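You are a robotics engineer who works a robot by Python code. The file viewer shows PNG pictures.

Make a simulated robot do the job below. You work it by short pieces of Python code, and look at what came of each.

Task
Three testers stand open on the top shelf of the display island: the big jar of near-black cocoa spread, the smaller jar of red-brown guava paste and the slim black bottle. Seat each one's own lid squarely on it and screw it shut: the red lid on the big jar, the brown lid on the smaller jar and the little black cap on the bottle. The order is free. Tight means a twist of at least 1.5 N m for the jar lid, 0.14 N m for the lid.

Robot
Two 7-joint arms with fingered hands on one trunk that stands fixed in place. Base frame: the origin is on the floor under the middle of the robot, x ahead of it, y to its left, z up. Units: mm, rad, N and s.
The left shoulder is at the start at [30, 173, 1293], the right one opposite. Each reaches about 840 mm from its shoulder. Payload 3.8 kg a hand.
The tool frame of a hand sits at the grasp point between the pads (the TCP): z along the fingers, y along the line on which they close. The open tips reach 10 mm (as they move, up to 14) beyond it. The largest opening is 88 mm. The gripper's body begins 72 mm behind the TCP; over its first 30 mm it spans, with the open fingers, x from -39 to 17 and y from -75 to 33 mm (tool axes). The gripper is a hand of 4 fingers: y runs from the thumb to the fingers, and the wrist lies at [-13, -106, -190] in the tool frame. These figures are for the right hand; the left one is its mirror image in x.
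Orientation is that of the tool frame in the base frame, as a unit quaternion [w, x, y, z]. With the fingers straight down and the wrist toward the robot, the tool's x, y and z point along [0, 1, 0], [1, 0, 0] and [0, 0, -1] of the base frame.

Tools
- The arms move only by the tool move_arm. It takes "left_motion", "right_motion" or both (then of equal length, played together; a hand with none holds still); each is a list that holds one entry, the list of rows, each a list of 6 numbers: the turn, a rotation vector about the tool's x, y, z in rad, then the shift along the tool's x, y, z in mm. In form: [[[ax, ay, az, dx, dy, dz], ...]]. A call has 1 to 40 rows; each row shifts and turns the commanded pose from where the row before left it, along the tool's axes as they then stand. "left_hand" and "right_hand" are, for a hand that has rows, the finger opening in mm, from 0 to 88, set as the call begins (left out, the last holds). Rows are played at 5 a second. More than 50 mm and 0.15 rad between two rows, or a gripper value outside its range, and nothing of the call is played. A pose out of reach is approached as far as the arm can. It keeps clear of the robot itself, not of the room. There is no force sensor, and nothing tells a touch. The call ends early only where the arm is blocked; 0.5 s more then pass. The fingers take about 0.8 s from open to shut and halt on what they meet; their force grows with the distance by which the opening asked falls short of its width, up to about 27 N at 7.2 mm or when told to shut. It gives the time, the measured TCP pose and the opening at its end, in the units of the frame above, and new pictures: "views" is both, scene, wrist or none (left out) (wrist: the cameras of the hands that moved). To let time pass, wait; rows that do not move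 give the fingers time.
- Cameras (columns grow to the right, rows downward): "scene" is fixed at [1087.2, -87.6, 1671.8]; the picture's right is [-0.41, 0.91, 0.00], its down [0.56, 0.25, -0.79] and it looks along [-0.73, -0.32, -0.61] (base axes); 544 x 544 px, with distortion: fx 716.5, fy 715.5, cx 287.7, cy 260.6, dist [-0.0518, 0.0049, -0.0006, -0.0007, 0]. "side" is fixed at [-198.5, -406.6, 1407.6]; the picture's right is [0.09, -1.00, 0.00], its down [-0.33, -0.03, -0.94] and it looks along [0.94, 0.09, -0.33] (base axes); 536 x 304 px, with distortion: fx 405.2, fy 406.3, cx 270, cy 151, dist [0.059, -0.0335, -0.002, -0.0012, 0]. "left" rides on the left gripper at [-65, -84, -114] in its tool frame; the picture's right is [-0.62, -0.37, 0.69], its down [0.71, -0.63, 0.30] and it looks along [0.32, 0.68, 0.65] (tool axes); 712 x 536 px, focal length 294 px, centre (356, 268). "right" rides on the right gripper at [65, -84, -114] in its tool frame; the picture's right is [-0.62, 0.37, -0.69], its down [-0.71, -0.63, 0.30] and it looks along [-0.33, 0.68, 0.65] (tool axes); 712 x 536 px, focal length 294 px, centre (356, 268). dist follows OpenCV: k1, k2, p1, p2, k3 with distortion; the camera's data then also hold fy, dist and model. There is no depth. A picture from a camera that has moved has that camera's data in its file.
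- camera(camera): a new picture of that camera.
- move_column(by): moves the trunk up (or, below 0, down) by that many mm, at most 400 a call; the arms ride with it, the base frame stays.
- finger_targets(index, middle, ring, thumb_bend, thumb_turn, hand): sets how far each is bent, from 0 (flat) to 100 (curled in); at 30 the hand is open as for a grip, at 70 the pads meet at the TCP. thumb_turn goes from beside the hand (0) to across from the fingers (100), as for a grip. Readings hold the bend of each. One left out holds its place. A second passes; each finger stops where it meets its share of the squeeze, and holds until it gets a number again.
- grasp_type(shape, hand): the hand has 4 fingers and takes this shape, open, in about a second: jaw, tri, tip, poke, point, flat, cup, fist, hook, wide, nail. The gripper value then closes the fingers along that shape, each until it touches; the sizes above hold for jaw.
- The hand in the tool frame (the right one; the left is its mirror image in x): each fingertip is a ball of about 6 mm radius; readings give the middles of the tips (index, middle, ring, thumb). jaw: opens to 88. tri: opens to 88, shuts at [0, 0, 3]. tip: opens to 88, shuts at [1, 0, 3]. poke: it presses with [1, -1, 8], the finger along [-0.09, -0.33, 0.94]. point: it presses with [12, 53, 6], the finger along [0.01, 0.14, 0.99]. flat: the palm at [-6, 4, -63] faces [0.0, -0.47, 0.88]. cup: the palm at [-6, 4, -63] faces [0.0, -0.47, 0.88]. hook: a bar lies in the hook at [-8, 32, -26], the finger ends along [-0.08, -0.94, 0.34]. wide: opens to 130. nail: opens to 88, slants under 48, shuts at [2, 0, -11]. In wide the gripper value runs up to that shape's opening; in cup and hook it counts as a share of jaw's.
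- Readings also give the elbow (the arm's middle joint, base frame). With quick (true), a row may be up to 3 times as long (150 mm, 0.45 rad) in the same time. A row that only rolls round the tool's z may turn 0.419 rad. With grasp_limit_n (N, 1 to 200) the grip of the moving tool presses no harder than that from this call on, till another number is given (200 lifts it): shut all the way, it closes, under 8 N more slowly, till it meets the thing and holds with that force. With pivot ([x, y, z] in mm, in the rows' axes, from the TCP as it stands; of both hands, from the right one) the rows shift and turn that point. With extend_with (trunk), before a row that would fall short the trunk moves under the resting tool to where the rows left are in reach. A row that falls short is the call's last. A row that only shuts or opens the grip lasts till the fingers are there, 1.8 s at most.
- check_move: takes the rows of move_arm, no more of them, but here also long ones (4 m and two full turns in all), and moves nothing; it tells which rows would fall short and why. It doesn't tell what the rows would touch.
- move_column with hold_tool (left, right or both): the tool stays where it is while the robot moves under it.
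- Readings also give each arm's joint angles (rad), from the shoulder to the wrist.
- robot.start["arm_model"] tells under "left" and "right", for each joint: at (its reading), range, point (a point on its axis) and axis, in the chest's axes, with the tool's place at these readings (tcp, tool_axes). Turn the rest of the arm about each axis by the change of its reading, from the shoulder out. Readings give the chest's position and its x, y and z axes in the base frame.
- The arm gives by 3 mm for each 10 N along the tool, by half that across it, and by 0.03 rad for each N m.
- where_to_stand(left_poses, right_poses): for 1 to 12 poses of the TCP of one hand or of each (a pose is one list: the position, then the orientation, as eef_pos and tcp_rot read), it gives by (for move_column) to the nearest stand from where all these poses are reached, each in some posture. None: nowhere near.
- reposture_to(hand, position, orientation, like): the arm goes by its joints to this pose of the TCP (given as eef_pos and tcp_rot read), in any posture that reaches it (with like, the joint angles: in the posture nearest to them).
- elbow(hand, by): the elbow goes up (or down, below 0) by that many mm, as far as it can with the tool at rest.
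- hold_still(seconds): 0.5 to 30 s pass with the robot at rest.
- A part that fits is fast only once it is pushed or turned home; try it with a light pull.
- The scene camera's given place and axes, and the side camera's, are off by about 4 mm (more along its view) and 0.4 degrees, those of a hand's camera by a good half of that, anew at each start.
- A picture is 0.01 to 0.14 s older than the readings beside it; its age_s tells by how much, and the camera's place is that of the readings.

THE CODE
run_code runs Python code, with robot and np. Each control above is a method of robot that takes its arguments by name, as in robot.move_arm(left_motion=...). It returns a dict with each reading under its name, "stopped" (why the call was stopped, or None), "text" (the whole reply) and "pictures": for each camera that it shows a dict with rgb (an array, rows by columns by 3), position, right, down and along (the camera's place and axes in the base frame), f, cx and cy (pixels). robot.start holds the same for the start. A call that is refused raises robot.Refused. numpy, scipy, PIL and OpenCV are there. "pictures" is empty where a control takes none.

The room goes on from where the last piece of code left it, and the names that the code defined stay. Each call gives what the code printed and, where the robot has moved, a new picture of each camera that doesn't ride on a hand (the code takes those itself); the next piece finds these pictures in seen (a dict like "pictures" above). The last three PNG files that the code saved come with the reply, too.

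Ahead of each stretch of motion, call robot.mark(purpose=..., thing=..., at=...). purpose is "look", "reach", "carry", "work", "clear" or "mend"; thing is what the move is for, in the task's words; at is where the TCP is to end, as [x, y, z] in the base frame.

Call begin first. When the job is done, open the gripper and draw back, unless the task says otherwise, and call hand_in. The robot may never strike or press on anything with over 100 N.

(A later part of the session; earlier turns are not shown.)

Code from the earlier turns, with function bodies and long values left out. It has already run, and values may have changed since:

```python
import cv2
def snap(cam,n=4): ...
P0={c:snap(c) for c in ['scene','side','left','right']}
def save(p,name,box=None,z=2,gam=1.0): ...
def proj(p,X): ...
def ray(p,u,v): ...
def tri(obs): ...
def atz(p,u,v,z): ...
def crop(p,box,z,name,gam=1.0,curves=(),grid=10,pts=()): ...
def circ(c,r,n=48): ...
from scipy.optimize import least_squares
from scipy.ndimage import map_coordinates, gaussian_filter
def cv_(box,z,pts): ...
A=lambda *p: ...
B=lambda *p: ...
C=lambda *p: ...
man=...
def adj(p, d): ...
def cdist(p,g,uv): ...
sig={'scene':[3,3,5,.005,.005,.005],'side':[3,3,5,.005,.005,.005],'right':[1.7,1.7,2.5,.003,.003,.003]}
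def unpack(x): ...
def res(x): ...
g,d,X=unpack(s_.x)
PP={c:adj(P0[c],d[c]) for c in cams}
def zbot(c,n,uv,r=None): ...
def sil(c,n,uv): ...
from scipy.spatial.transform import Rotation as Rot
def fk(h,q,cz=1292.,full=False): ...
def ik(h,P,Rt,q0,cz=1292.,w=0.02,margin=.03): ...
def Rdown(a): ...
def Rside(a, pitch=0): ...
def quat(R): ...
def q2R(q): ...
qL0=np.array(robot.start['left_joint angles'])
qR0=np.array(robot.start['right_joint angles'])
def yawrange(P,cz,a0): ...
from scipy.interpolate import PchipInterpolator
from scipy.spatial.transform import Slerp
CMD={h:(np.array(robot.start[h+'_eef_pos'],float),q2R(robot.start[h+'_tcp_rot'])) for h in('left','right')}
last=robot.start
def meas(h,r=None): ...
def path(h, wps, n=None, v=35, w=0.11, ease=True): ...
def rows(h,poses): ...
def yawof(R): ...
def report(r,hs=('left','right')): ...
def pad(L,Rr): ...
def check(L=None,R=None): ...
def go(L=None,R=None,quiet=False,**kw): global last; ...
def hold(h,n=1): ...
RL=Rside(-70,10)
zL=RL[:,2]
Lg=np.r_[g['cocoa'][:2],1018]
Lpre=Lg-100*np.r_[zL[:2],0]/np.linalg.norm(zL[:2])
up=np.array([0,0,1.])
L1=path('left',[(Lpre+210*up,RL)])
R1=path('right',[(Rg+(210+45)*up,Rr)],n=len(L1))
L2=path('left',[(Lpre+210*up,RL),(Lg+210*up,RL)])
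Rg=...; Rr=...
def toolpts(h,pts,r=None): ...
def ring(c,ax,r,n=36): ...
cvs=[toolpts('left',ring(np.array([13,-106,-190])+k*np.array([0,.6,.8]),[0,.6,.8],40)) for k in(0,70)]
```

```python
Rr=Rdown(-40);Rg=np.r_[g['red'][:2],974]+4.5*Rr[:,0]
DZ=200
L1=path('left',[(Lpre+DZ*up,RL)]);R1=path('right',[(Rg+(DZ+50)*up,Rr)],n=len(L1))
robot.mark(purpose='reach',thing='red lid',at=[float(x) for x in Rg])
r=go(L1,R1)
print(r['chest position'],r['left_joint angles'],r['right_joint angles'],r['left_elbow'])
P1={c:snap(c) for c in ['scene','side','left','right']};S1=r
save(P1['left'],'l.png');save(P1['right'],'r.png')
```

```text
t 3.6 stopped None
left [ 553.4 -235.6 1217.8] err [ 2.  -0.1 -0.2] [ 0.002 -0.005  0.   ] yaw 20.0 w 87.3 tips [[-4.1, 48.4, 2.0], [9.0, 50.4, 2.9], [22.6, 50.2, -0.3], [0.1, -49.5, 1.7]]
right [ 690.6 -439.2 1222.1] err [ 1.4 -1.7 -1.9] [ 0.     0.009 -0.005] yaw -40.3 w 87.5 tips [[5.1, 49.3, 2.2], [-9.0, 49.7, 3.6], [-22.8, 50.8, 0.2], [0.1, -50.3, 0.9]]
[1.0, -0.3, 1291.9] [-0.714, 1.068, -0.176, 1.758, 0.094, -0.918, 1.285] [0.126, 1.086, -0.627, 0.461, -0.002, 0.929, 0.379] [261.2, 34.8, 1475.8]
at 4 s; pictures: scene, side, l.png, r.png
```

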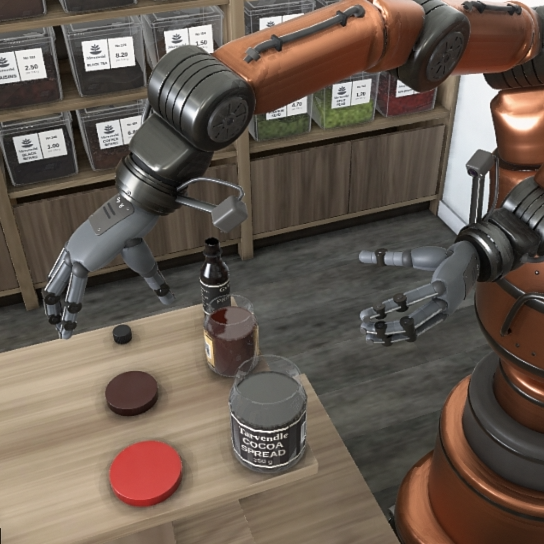

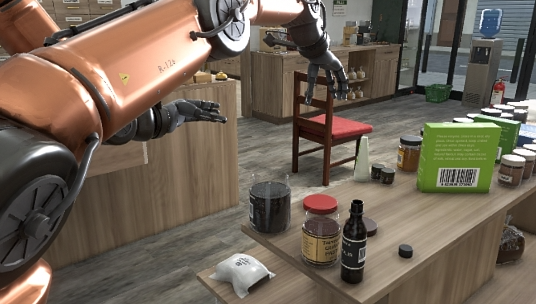

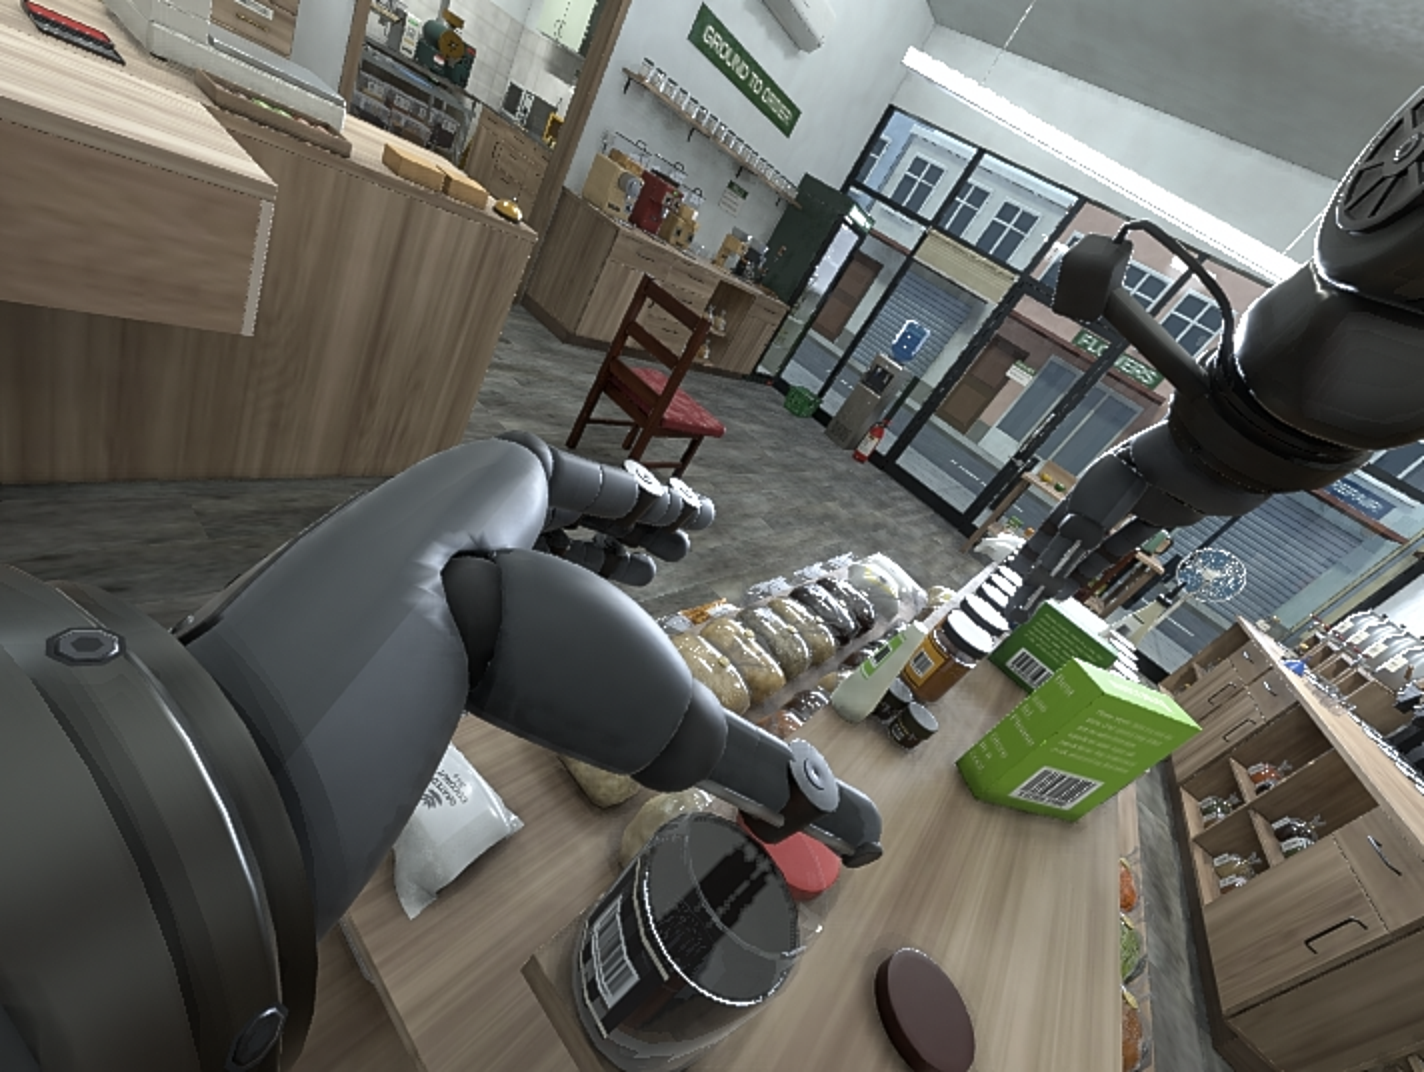

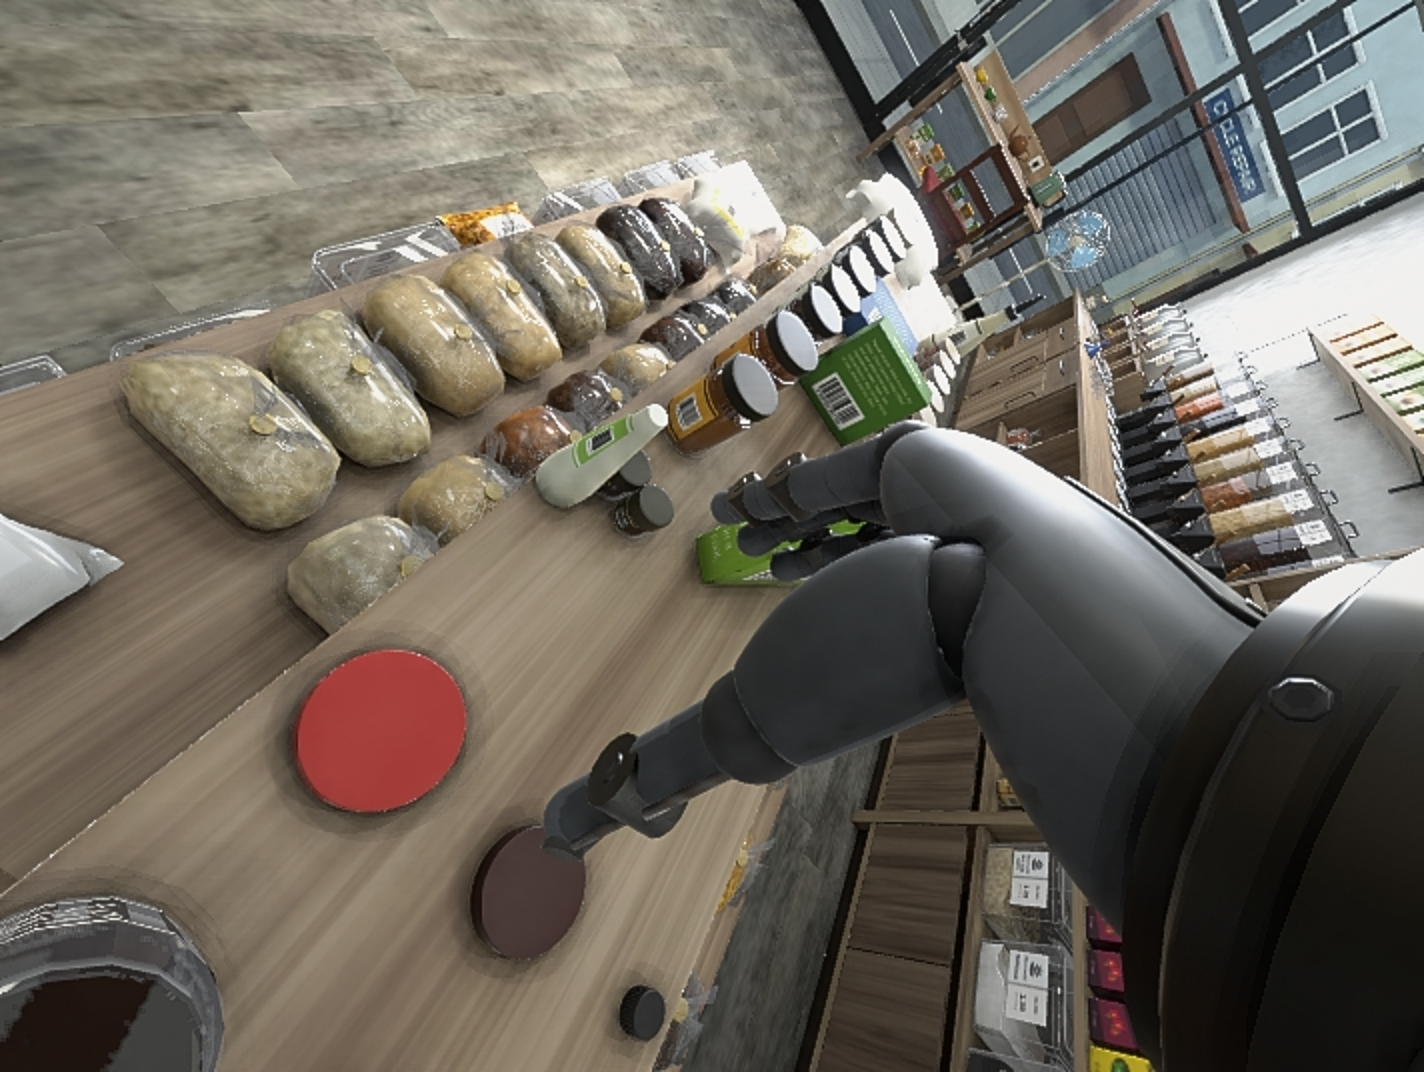

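```python
robot.mark(purpose='reach',thing='red lid',at=[float(x) for x in Rg])
try:
    r=robot.grasp_type(shape='wide',hand='both')
except robot.Refused as e:
    print(e)
    robot.grasp_type(shape='wide',hand='left');r=robot.grasp_type(shape='wide',hand='right')
r=robot.move_column(by=-DZ);last=r
for h in CMD: CMD[h]=(CMD[h][0]-DZ*up,CMD[h][1])
report(r);print(r['chest position'],r['left_shape'],r['right_shape'])
P2={c:snap(c) for c in ['scene','side','left','right']};S2=r
cv=[circ(g[n][:3],g[n][3]) for n in g]
crop(P2['left'],(0,0,712,536),2,'l.png',curves=cv,grid=50,pts=toolpts('left',r['left_fingertips']))
crop(P2['right'],(0,0,712,536),2,'r.png',curves=cv,grid=50,pts=toolpts('right',r['right_fingertips']))
```

```text
no such shape or hand
t 8.7 stopped None
left [ 551.8 -235.5 1019.7] err [ 0.4 -0.   1.7] [ 0.002 -0.005  0.   ] yaw 20.0 w 129.7 tips [[-4.5, 69.7, -12.0], [8.1, 71.0, -10.9], [23.3, 71.6, -15.0], [-0.3, -71.5, -12.9]]
right [ 689.1 -438.2 1023.6] err [-0.1 -0.7 -0.4] [ 0.001  0.007 -0.004] yaw -40.2 w 129.5 tips [[5.6, 69.9, -12.1], [-9.0, 70.7, -10.5], [-22.8, 71.0, -14.3], [1.2, -70.5, -13.0]]
[-0.0, -0.4, 1093.1] wide wide
at 9 s; pictures: scene, side, l.png, r.png
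```

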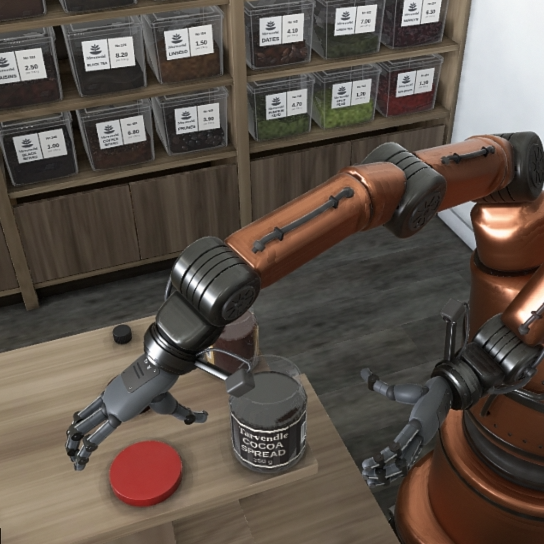

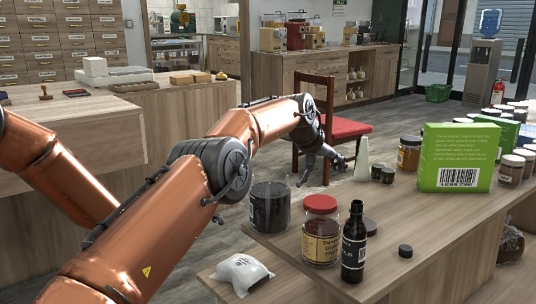

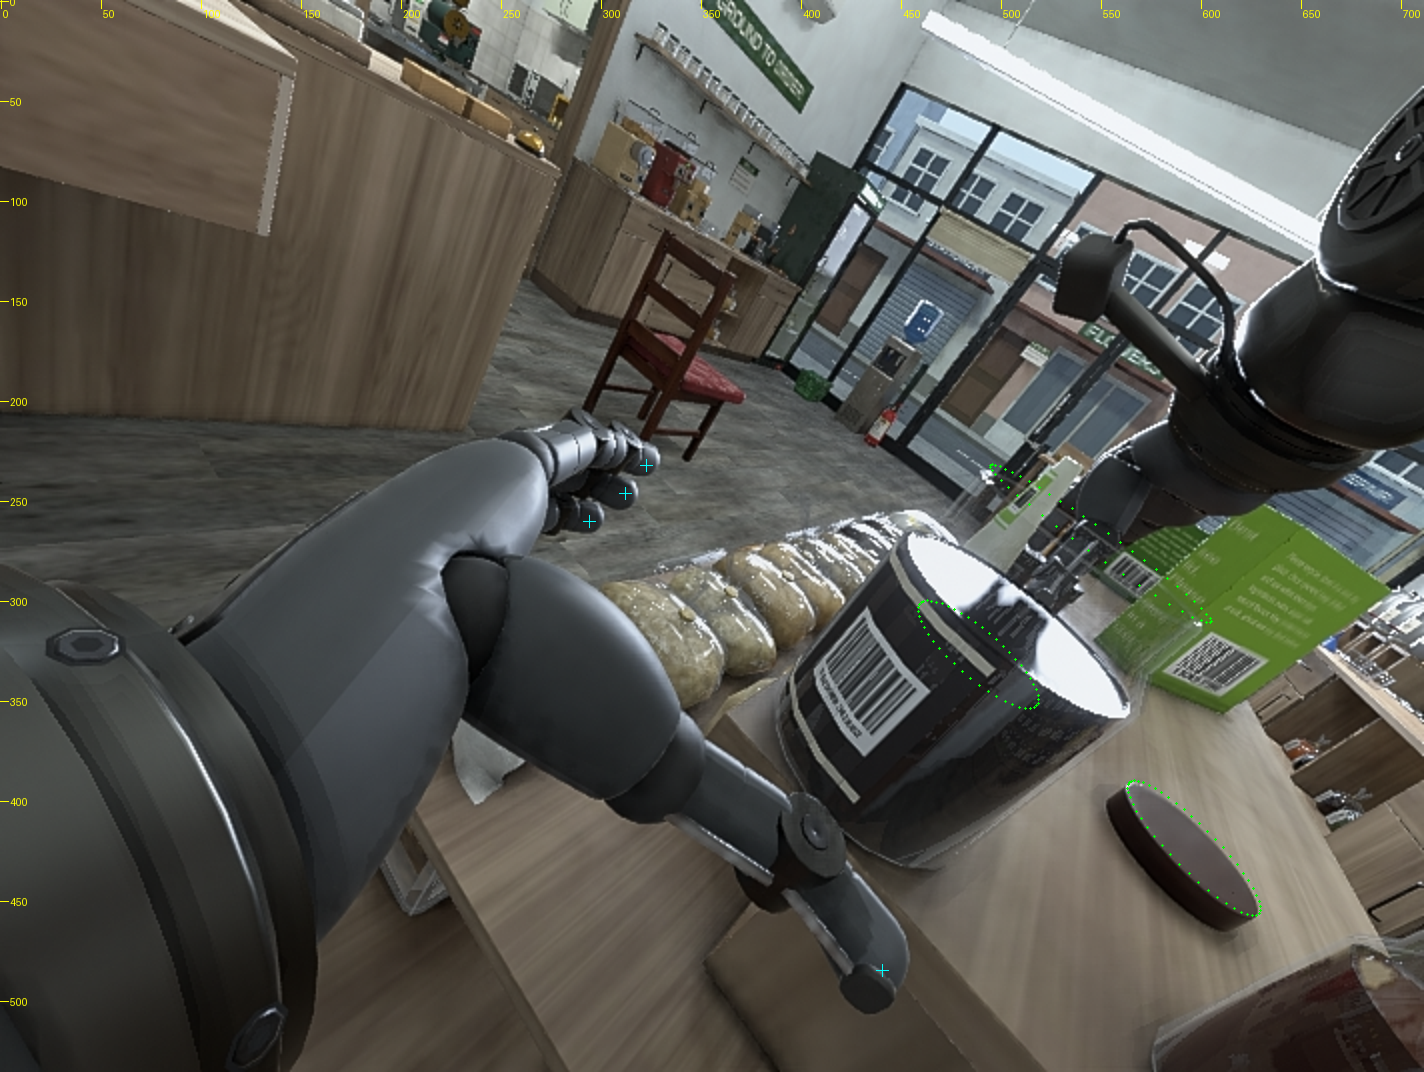

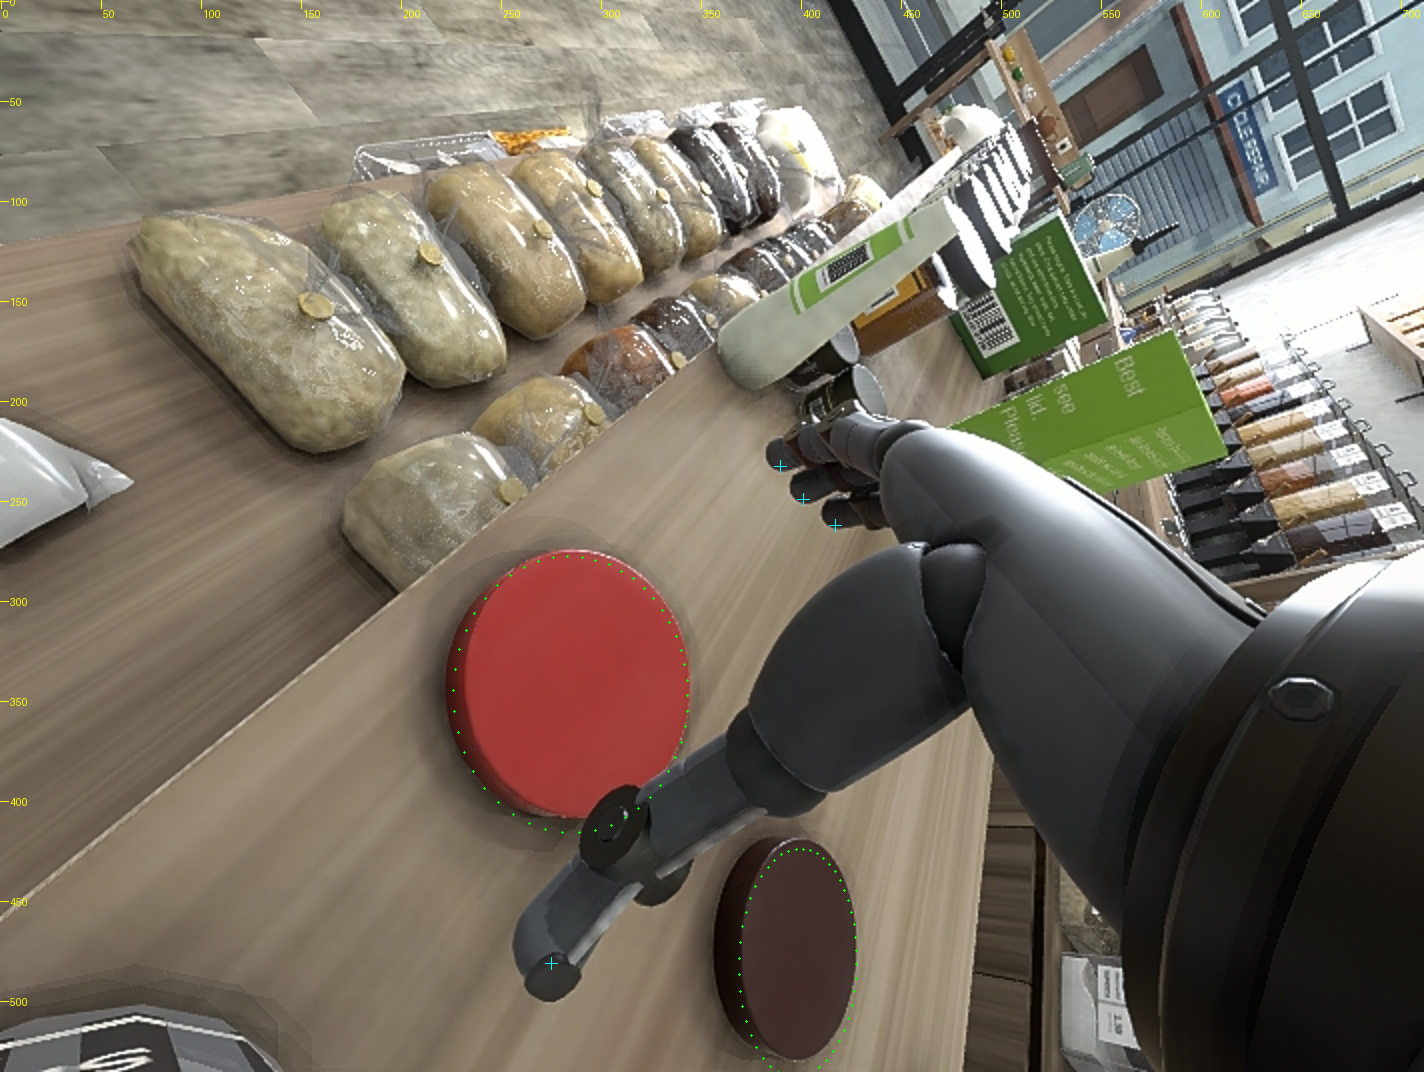

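```python
def edges(p,gc,k=4,n=60,sel=None,mode='edge',thr=6,excl=(),blur=.6):
    C=circ(gc[:3],gc[3],n);uv=proj(p,C);uv2=proj(p,circ(gc[:3],gc[3]*1.01,n))
    t=np.roll(uv,-1,0)-np.roll(uv,1,0);nr=np.c_[t[:,1],-t[:,0]];nr/=np.linalg.norm(nr,axis=1)[:,None]
    nr*=np.sign(((uv2-uv)*nr).sum(1))[:,None]
    facing=((C[:,:2]-gc[:2])/gc[3]*(p['position'][:2]-C[:,:2])).sum(1)/np.linalg.norm(p['position'][:2]-C[:,:2],axis=1)
    im=gaussian_filter(p['rgb'].astype(float),(blur,blur,0));s=np.arange(-k-1,k+1.01,.1);out=[]
    H,W=im.shape[:2]
    for i in range(n):
        if sel=='near' and facing[i]<.3:continue
        if sel=='far' and facing[i]>-.05:continue
        q=uv[i]+s[:,None]*nr[i]
        if q.min()<1 or q[:,0].max()>W-2 or q[:,1].max()>H-2:continue
        if any(cv2.pointPolygonTest(np.array(e,np.float32),tuple(map(float,uv[i])),False)>=0 for e in excl):continue
        v=np.array([map_coordinates(im[...,c],[q[:,1],q[:,0]],order=1) for c in range(3)]).T
        if mode=='edge': gd=np.linalg.norm(v[10:]-v[:-10],axis=1);ss=s[5:-5]
        else: vv=v.mean(1);gd=vv[10:-10]-(vv[20:]+vv[:-20])/2;ss=s[10:-10]
        gd=gaussian_filter(gd,3);j=np.argmax(gd)
        if gd[j]<thr or j<2 or j>len(gd)-3:continue
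        out.append(uv[i]+ss[j]*nr[i])
    return np.array(out).reshape(-1,2)
# views: key -> (picture, camera name)
V={'sc0':(P0['scene'],'scene'),'sd0':(P0['side'],'side'),'r0':(P0['right'],'right'),'r1':(P1['right'],'right'),'r2':(P2['right'],'right'),'l1':(P1['left'],'left'),'l2':(P2['left'],'left')}
sig['left']=sig['right'];cams=['scene','side','right','left'];d['left']=np.zeros(6)
ZS=964.
OBS={}
for (c,n),uv in man.items():
    if n in('cocoa','guava','bottle'):OBS[({'scene':'sc0','side':'sd0','right':'r0'}[c],n,'top')]=(uv,.5)
EX={'r1':[[(265,400),(300,395),(305,440),(265,440)]],'r2':[[(283,395),(335,380),(350,400),(300,430)]],'sd0':[[(338,195),(367,195),(367,290),(338,290)],[(303,205),(340,205),(340,230),(303,230)]]}
def gcirc(n,part): return g[n] if part=='top' else np.r_[g[n][:2],ZS,g[n][3]]
def view(k): return adj(V[k][0],d[V[k][1]]+DV.get(k,0))
DV={}
def BA(lock=()):
    global g,d,ZS,DV
    nm=list(g);hv=[k for k in V if V[k][1] in('left','right')];sv=np.array([.4,.4,.4,.0012,.0012,.0012])
    def un(x):
        G_={n:x[4*i:4*i+4] for i,n in enumerate(nm)};o=4*len(nm)
        D={c:x[o+6*i:o+6*i+6]*sig[c] for i,c in enumerate(cams)};o+=24
        W={k:x[o+6*i:o+6*i+6]*sv for i,k in enumerate(hv)}
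        return G_,D,W,x[-1]
    x0=np.r_[np.ravel([g[n] for n in nm]),np.ravel([d[c]/sig[c] for c in cams]),np.ravel([DV.get(k,np.zeros(6))/sv for k in hv]),ZS]
    def f(x,det=False):
        G_,D,W,zs=un(x);pp={k:adj(V[k][0],D[V[k][1]]+W.get(k,0)) for k in V};r=[];dd={}
        for (k,n,part),(uv,s) in OBS.items():
            if len(uv)==0:continue
            e=cdist(pp[k],G_[n] if part=='top' else np.r_[G_[n][:2],zs,G_[n][3]],uv);dd[(k,n,part)]=(len(e),round(float(np.median(abs(e))),2))
            e=e/s;e=np.sign(e)*np.sqrt(2*(np.sqrt(1+e*e)-1));r+=list(e*min(1,np.sqrt(10/len(e))))
        r+=list(x[4*len(nm):-1]);r+=list((x-x0)[:4*len(nm)]*1e-2)
        return dd if det else np.array(r)
    s=least_squares(f,x0,x_scale=1.,max_nfev=25);g,d,DV,ZS=un(s.x)
    cov=np.sqrt(np.diag(np.linalg.inv(s.jac.T@s.jac)))
    for i,n in enumerate(nm):print(n,g[n].round(1),cov[4*i:4*i+4].round(1))
    print('ZS',round(ZS,1),{c:d[c].round(4) for c in d});return f(s.x,True)
seen_in={'sc0':['red','brown','cap'],'sd0':['red','brown','cap'],'r0':['red','brown','cap'],'r1':['red','brown','cap'],'r2':['red','brown'],'l1':['brown'],'l2':['brown']}
for it,(kk,sel) in enumerate(((7,'far'),(2.5,'far'),(1.5,None))):
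    for k,ns in seen_in.items():
        for n in ns:
            k2=kk if k in('r2','l2') else min(kk,4 if k in('r1','l1') else 1.5)
            OBS[(k,n,'top')]=(edges(view(k),g[n],k2,sel=sel,excl=EX.get(k,())),.4)
            if it>0 and not(k=='r1' and n=='red'):OBS[(k,n,'bot')]=(edges(view(k),gcirc(n,'bot'),1.5,sel='near',excl=EX.get(k,())),.5)
    det=BA()
print(det)
cv=[circ(g[n][:3],g[n][3]) for n in g]+[circ(gcirc(n,'bot')[:3],g[n][3]) for n in('red','brown','cap')]
crop(view('l2'),(370,200,660,490),4,'l.png',curves=cv,grid=20)
crop(view('l1'),(260,380,520,536),5,'l1.png',curves=cv,grid=20)
crop(view('r2'),(200,250,460,536),4,'r.png',curves=cv,grid=20)
```

```text
Traceback (most recent call last):
  File "code12", line 61, in <module>
    det=BA()
  File "code12", line 51, in BA
    cov=np.sqrt(np.diag(np.linalg.inv(s.jac.T@s.jac)))
                        ~~~~~~~~~~~~~^^^^^^^^^^^^^^^
numpy.linalg.LinAlgError: Singular matrix
at 9 s; pictures: none, as the robot has not moved
```

```python
def BA():
    global g,d,ZS,DV
    nm=list(g);hv=[k for k in V if V[k][1] in('left','right')];sv=np.array([.4,.4,.4,.0012,.0012,.0012])
    def un(x):
        G_={n:x[4*i:4*i+4] for i,n in enumerate(nm)};o=4*len(nm)
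        D={c:x[o+6*i:o+6*i+6]*sig[c] for i,c in enumerate(cams)};o+=24
        W={k:x[o+6*i:o+6*i+6]*sv for i,k in enumerate(hv)}
        return G_,D,W,x[-1]
    x0=np.r_[np.ravel([g[n] for n in nm]),np.ravel([d[c]/sig[c] for c in cams]),np.ravel([DV.get(k,np.zeros(6))/sv for k in hv]),ZS]
    def f(x,det=False):
        G_,D,W,zs=un(x);pp={k:adj(V[k][0],D[V[k][1]]+W.get(k,0)) for k in V};r=[];dd={}
        for (k,n,part),(uv,s) in OBS.items():
            if len(uv)==0:continue
            e=cdist(pp[k],G_[n] if part=='top' else np.r_[G_[n][:2],zs,G_[n][3]],uv);dd[(k,n,part)]=(len(e),round(float(np.median(abs(e))),2))
            e=e/s;e=np.sign(e)*np.sqrt(2*(np.sqrt(1+e*e)-1));r+=list(e*min(1,np.sqrt(10/len(e))))
        r+=list(x[4*len(nm):-1]);r+=list((x-x0)[:4*len(nm)]*1e-2);r+=[(x[-1]-964)*.02]
        return dd if det else np.array(r)
    s=least_squares(f,x0,x_scale=1.,max_nfev=15);g,d,DV,ZS=un(s.x)
    cov=np.sqrt(np.diag(np.linalg.inv(s.jac.T@s.jac)))
    for i,n in enumerate(nm):print(n,g[n].round(1),cov[4*i:4*i+4].round(1))
    print('ZS',round(ZS,1),{c:d[c].round(4) for c in d});return f(s.x,True)
for it,(kk,sel) in enumerate(((2.5,'far'),(1.5,None))):
    for k,ns in seen_in.items():
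        for n in ns:
            k2=kk if k in('r2','l2','r1','l1') else 1.5
            OBS[(k,n,'top')]=(edges(view(k),g[n],k2,sel=sel,excl=EX.get(k,())),.4)
            if not(k=='r1' and n=='red'):OBS[(k,n,'bot')]=(edges(view(k),gcirc(n,'bot'),k2,sel='near',excl=EX.get(k,())),.5)
    det=BA()
print(det)
cv=[circ(g[n][:3],g[n][3]) for n in g]+[circ(gcirc(n,'bot')[:3],g[n][3]) for n in('red','brown','cap')]
crop(view('l2'),(370,200,660,490),4,'l.png',curves=cv,grid=20)
crop(view('l1'),(260,380,520,536),5,'l1.png',curves=cv,grid=20)
crop(view('r2'),(200,250,460,536),4,'r.png',curves=cv,grid=20)
```

```text
red [ 685.8 -444.3  973.7   41.5] [0.9 1.1 1.6 0.2]
brown [ 587.  -529.1  974.1   33.5] [0.9 1.1 1.5 0.2]
cap [ 498.9 -603.5  975.8   12.7] [0.8 1.1 1.5 0.2]
bottle [ 415.5 -493.6 1109.3    9.6] [0.9 1.1 1.4 0.2]
guava [ 471.5 -439.9 1053.2   29.7] [0.9 1.1 1.4 0.2]
cocoa [ 585.3 -332.  1078.9   37.2] [1.  1.2 1.4 0.2]
ZS 964.0 {'scene': array([-1.178,  1.744, -1.468,  0.003,  0.005,  0.   ]), 'side': array([-1.866, -1.881, -4.446, -0.001, -0.   , -0.003]), 'right': array([-0.564,  3.125, -0.518, -0.001,  0.002, -0.   ]), 'left': array([-0.466, -0.664, -2.626, -0.001, -0.   ,  0.001])}
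red [ 686.6 -444.1  975.    41.4] [1.  1.  1.5 0.1]
brown [ 587.6 -528.8  974.9   33.6] [1.  1.  1.4 0.1]
cap [ 499.4 -603.3  976.6   12.6] [1.  1.  1.5 0.1]
bottle [ 415.8 -493.3 1109.5    9.7] [1.1 1.  1.4 0.2]
guava [ 472.  -439.6 1053.5   29.7] [1.1 1.1 1.4 0.2]
cocoa [ 586.  -331.7 1079.5   37.1] [1.2 1.1 1.4 0.2]
ZS 961.4 {'scene': array([-0.501,  1.726, -0.626,  0.002,  0.005,  0.002]), 'side': array([-2.138, -0.707, -4.221,  0.001,  0.   , -0.002]), 'right': array([-0.225,  2.897, -1.322, -0.   ,  0.003,  0.001]), 'left': array([-0.56 , -0.616, -2.439,  0.001,  0.001,  0.   ])}
{('sc0', 'bottle', 'top'): (4, 0.13), ('sc0', 'guava', 'top'): (8, 0.21), ('sc0', 'cocoa', 'top'): (8, 0.23), ('sd0', 'bottle', 'top'): (4, 0.34), ('sd0', 'cocoa', 'top'): (3, 0.14), ('sd0', 'guava', 'top'): (2, 0.59), ('r0', 'bottle', 'top'): (4, 0.22), ('r0', 'guava', 'top'): (6, 0.34), ('r0', 'cocoa', 'top'): (6, 0.42), ('sc0', 'red', 'top'): (60, 0.19), ('sc0', 'brown', 'top'): (59, 0.2), ('sc0', 'cap', 'top'): (56, 0.18), ('sd0', 'red', 'top'): (39, 0.17), ('sd0', 'brown', 'top'): (20, 0.17), ('sd0', 'cap', 'top'): (59, 0.32), ('r0', 'red', 'top'): (58, 0.14), ('r0', 'brown', 'top'): (56, 0.38), ('r0', 'cap', 'top'): (55, 0.3), ('r1', 'red', 'top'): (60, 0.26), ('r1', 'brown', 'top'): (40, 0.14), ('r1', 'cap', 'top'): (57, 0.13), ('r2', 'red', 'top'): (48, 0.32), ('r2', 'brown', 'top'): (60, 0.17), ('l1', 'brown', 'top'): (50, 0.14), ('l2', 'brown', 'top'): (59, 0.22), ('sc0', 'red', 'bot'): (9, 0.12), ('sc0', 'brown', 'bot'): (13, 0.12), ('sc0', 'cap', 'bot'): (19, 0.08), ('sd0', 'red', 'bot'): (1, 0.34), ('sd0', 'brown', 'bot'): (7, 0.14), ('sd0', 'cap', 'bot'): (21, 0.11), ('r0', 'red', 'bot'): (18, 0.15), ('r0', 'brown', 'bot'): (22, 0.08), ('r0', 'cap', 'bot'): (23, 0.08), ('r1',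 'brown', 'bot'): (18, 0.13), ('r1', 'cap', 'bot'): (24, 0.15), ('r2', 'red', 'bot'): (8, 0.19)}
at 9 s; pictures: l.png, l1.png, r.png
```

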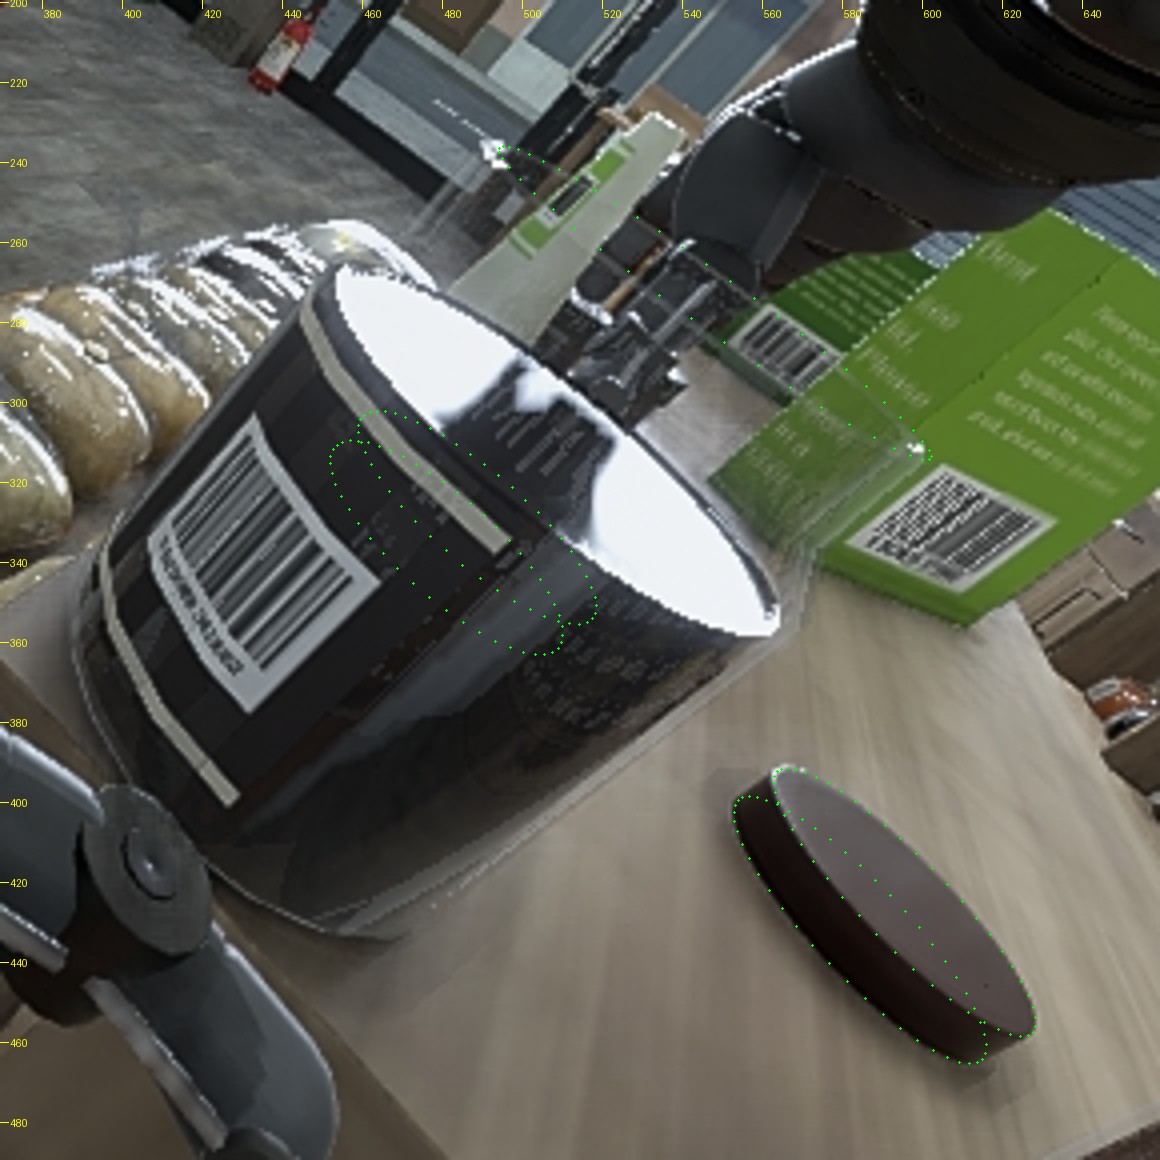

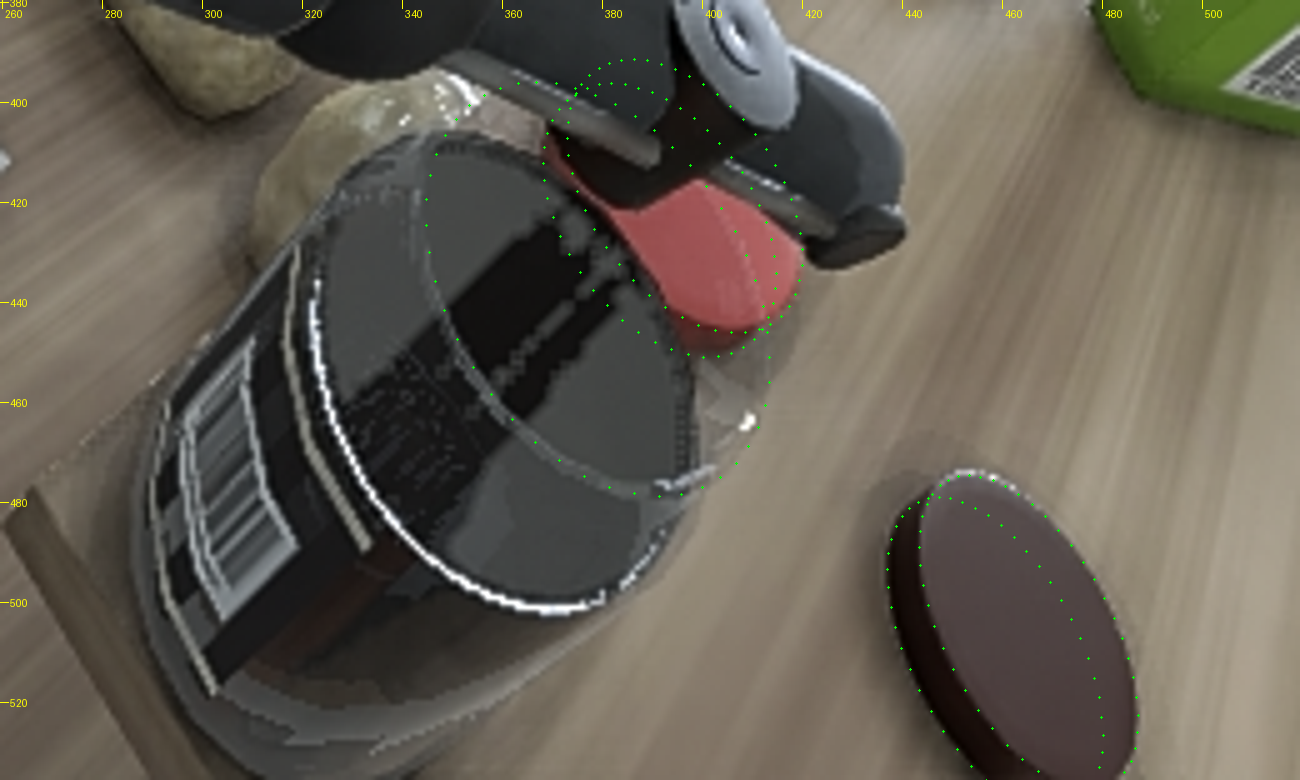

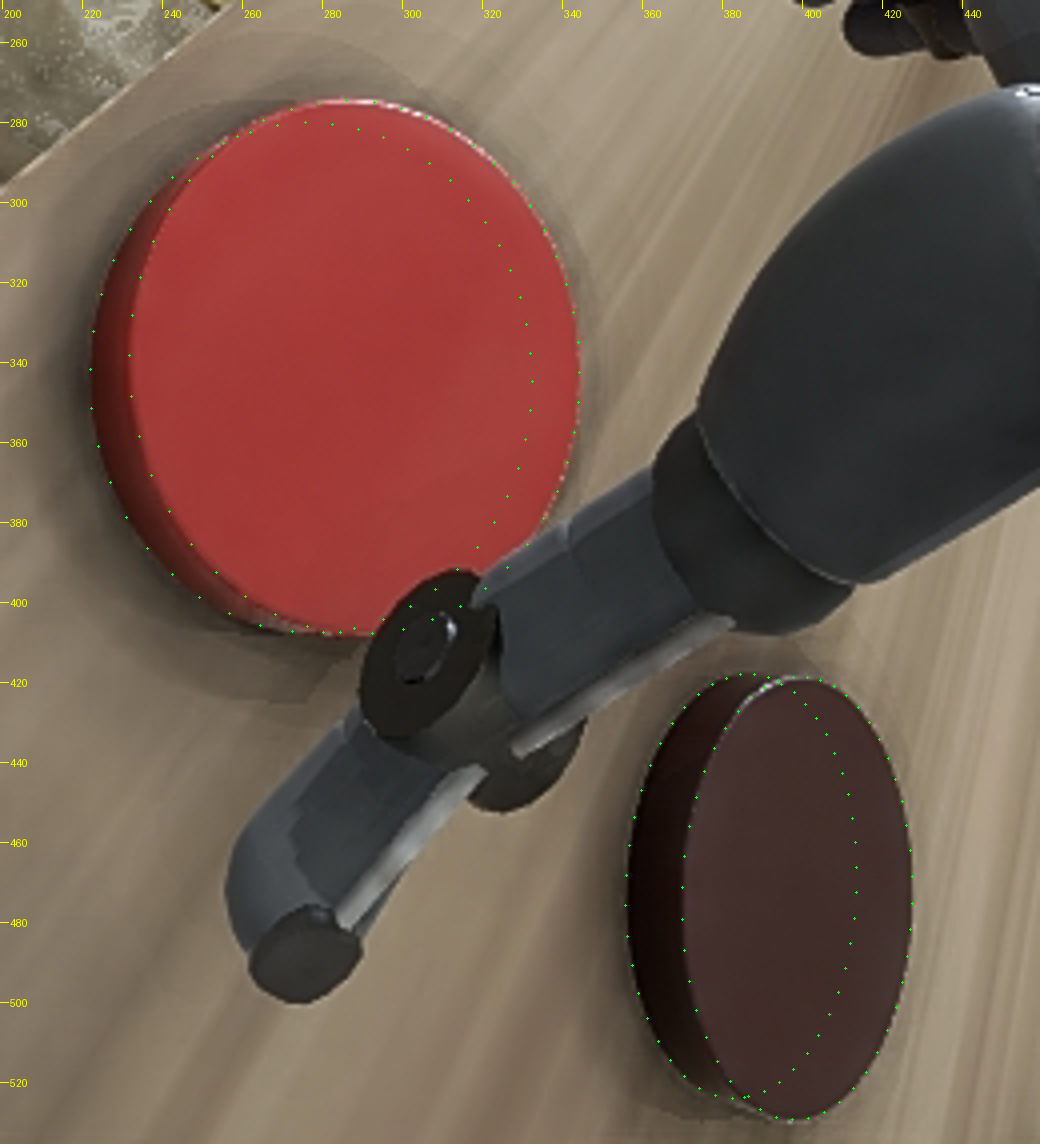

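```python
Rg=np.r_[g['red'][:2],972.5]+4.5*Rr[:,0]
fw=np.r_[zL[:2],0]/np.linalg.norm(zL[:2])
Lg=np.r_[g['cocoa'][:2],1016]+2*fw
robot.mark(purpose='reach',thing='red lid',at=[float(x) for x in Rg])
L=path('left',[(Lg,RL)],n=7);R=path('right',[(Rg,Rr)],n=7)
r=go(L,R,left_hand=110,right_hand=98)
P3={c:snap(c,3) for c in ['scene','side','left','right']};S3=r
V['l3']=(P3['left'],'left');V['r3']=(P3['right'],'right')
cv=[circ(g[n][:3],g[n][3]) for n in g]+[circ(gcirc(n,'bot')[:3],g[n][3]) for n in('red',)]
crop(view('l3'),(0,0,712,536),2,'l.png',curves=cv,grid=50,pts=toolpts('left',r['left_fingertips']))
crop(view('r3'),(0,0,712,536),2,'r.png',curves=cv,grid=50,pts=toolpts('right',r['right_fingertips']))
crop(adj(P3['scene'],d['scene']),(60,300,400,544),4,'s.png',curves=cv,grid=20,pts=np.r_[toolpts('right',r['right_fingertips']),toolpts('left',r['left_fingertips'])])
print(toolpts('right',r['right_fingertips']))
```

```text
t 10.6 stopped None
left [ 587.4 -334.  1015.8] err [ 0.7 -0.4 -0.2] [ 0.002 -0.003  0.001] yaw 20.1 w 109.2 tips [[-4.5, 61.2, -3.9], [8.5, 60.5, -3.6], [23.2, 60.7, -6.3], [-0.1, -60.7, -5.3]]
right [ 688.5 -441.1  970.8] err [-1.  -0.4 -1.7] [ 0.001  0.007 -0.004] yaw -40.2 w 96.6 tips [[4.7, 53.3, 0.4], [-9.1, 55.1, 1.3], [-23.3, 55.9, -3.1], [0.9, -55.7, -0.9]]
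[[ 732.239 -471.914  970.054]
 [ 724.7   -483.615  969.195]
 [ 716.177 -494.982  973.643]
 [ 646.546 -404.461  972.039]]
at 11 s; pictures: scene, side, l.png, r.png, s.png
```

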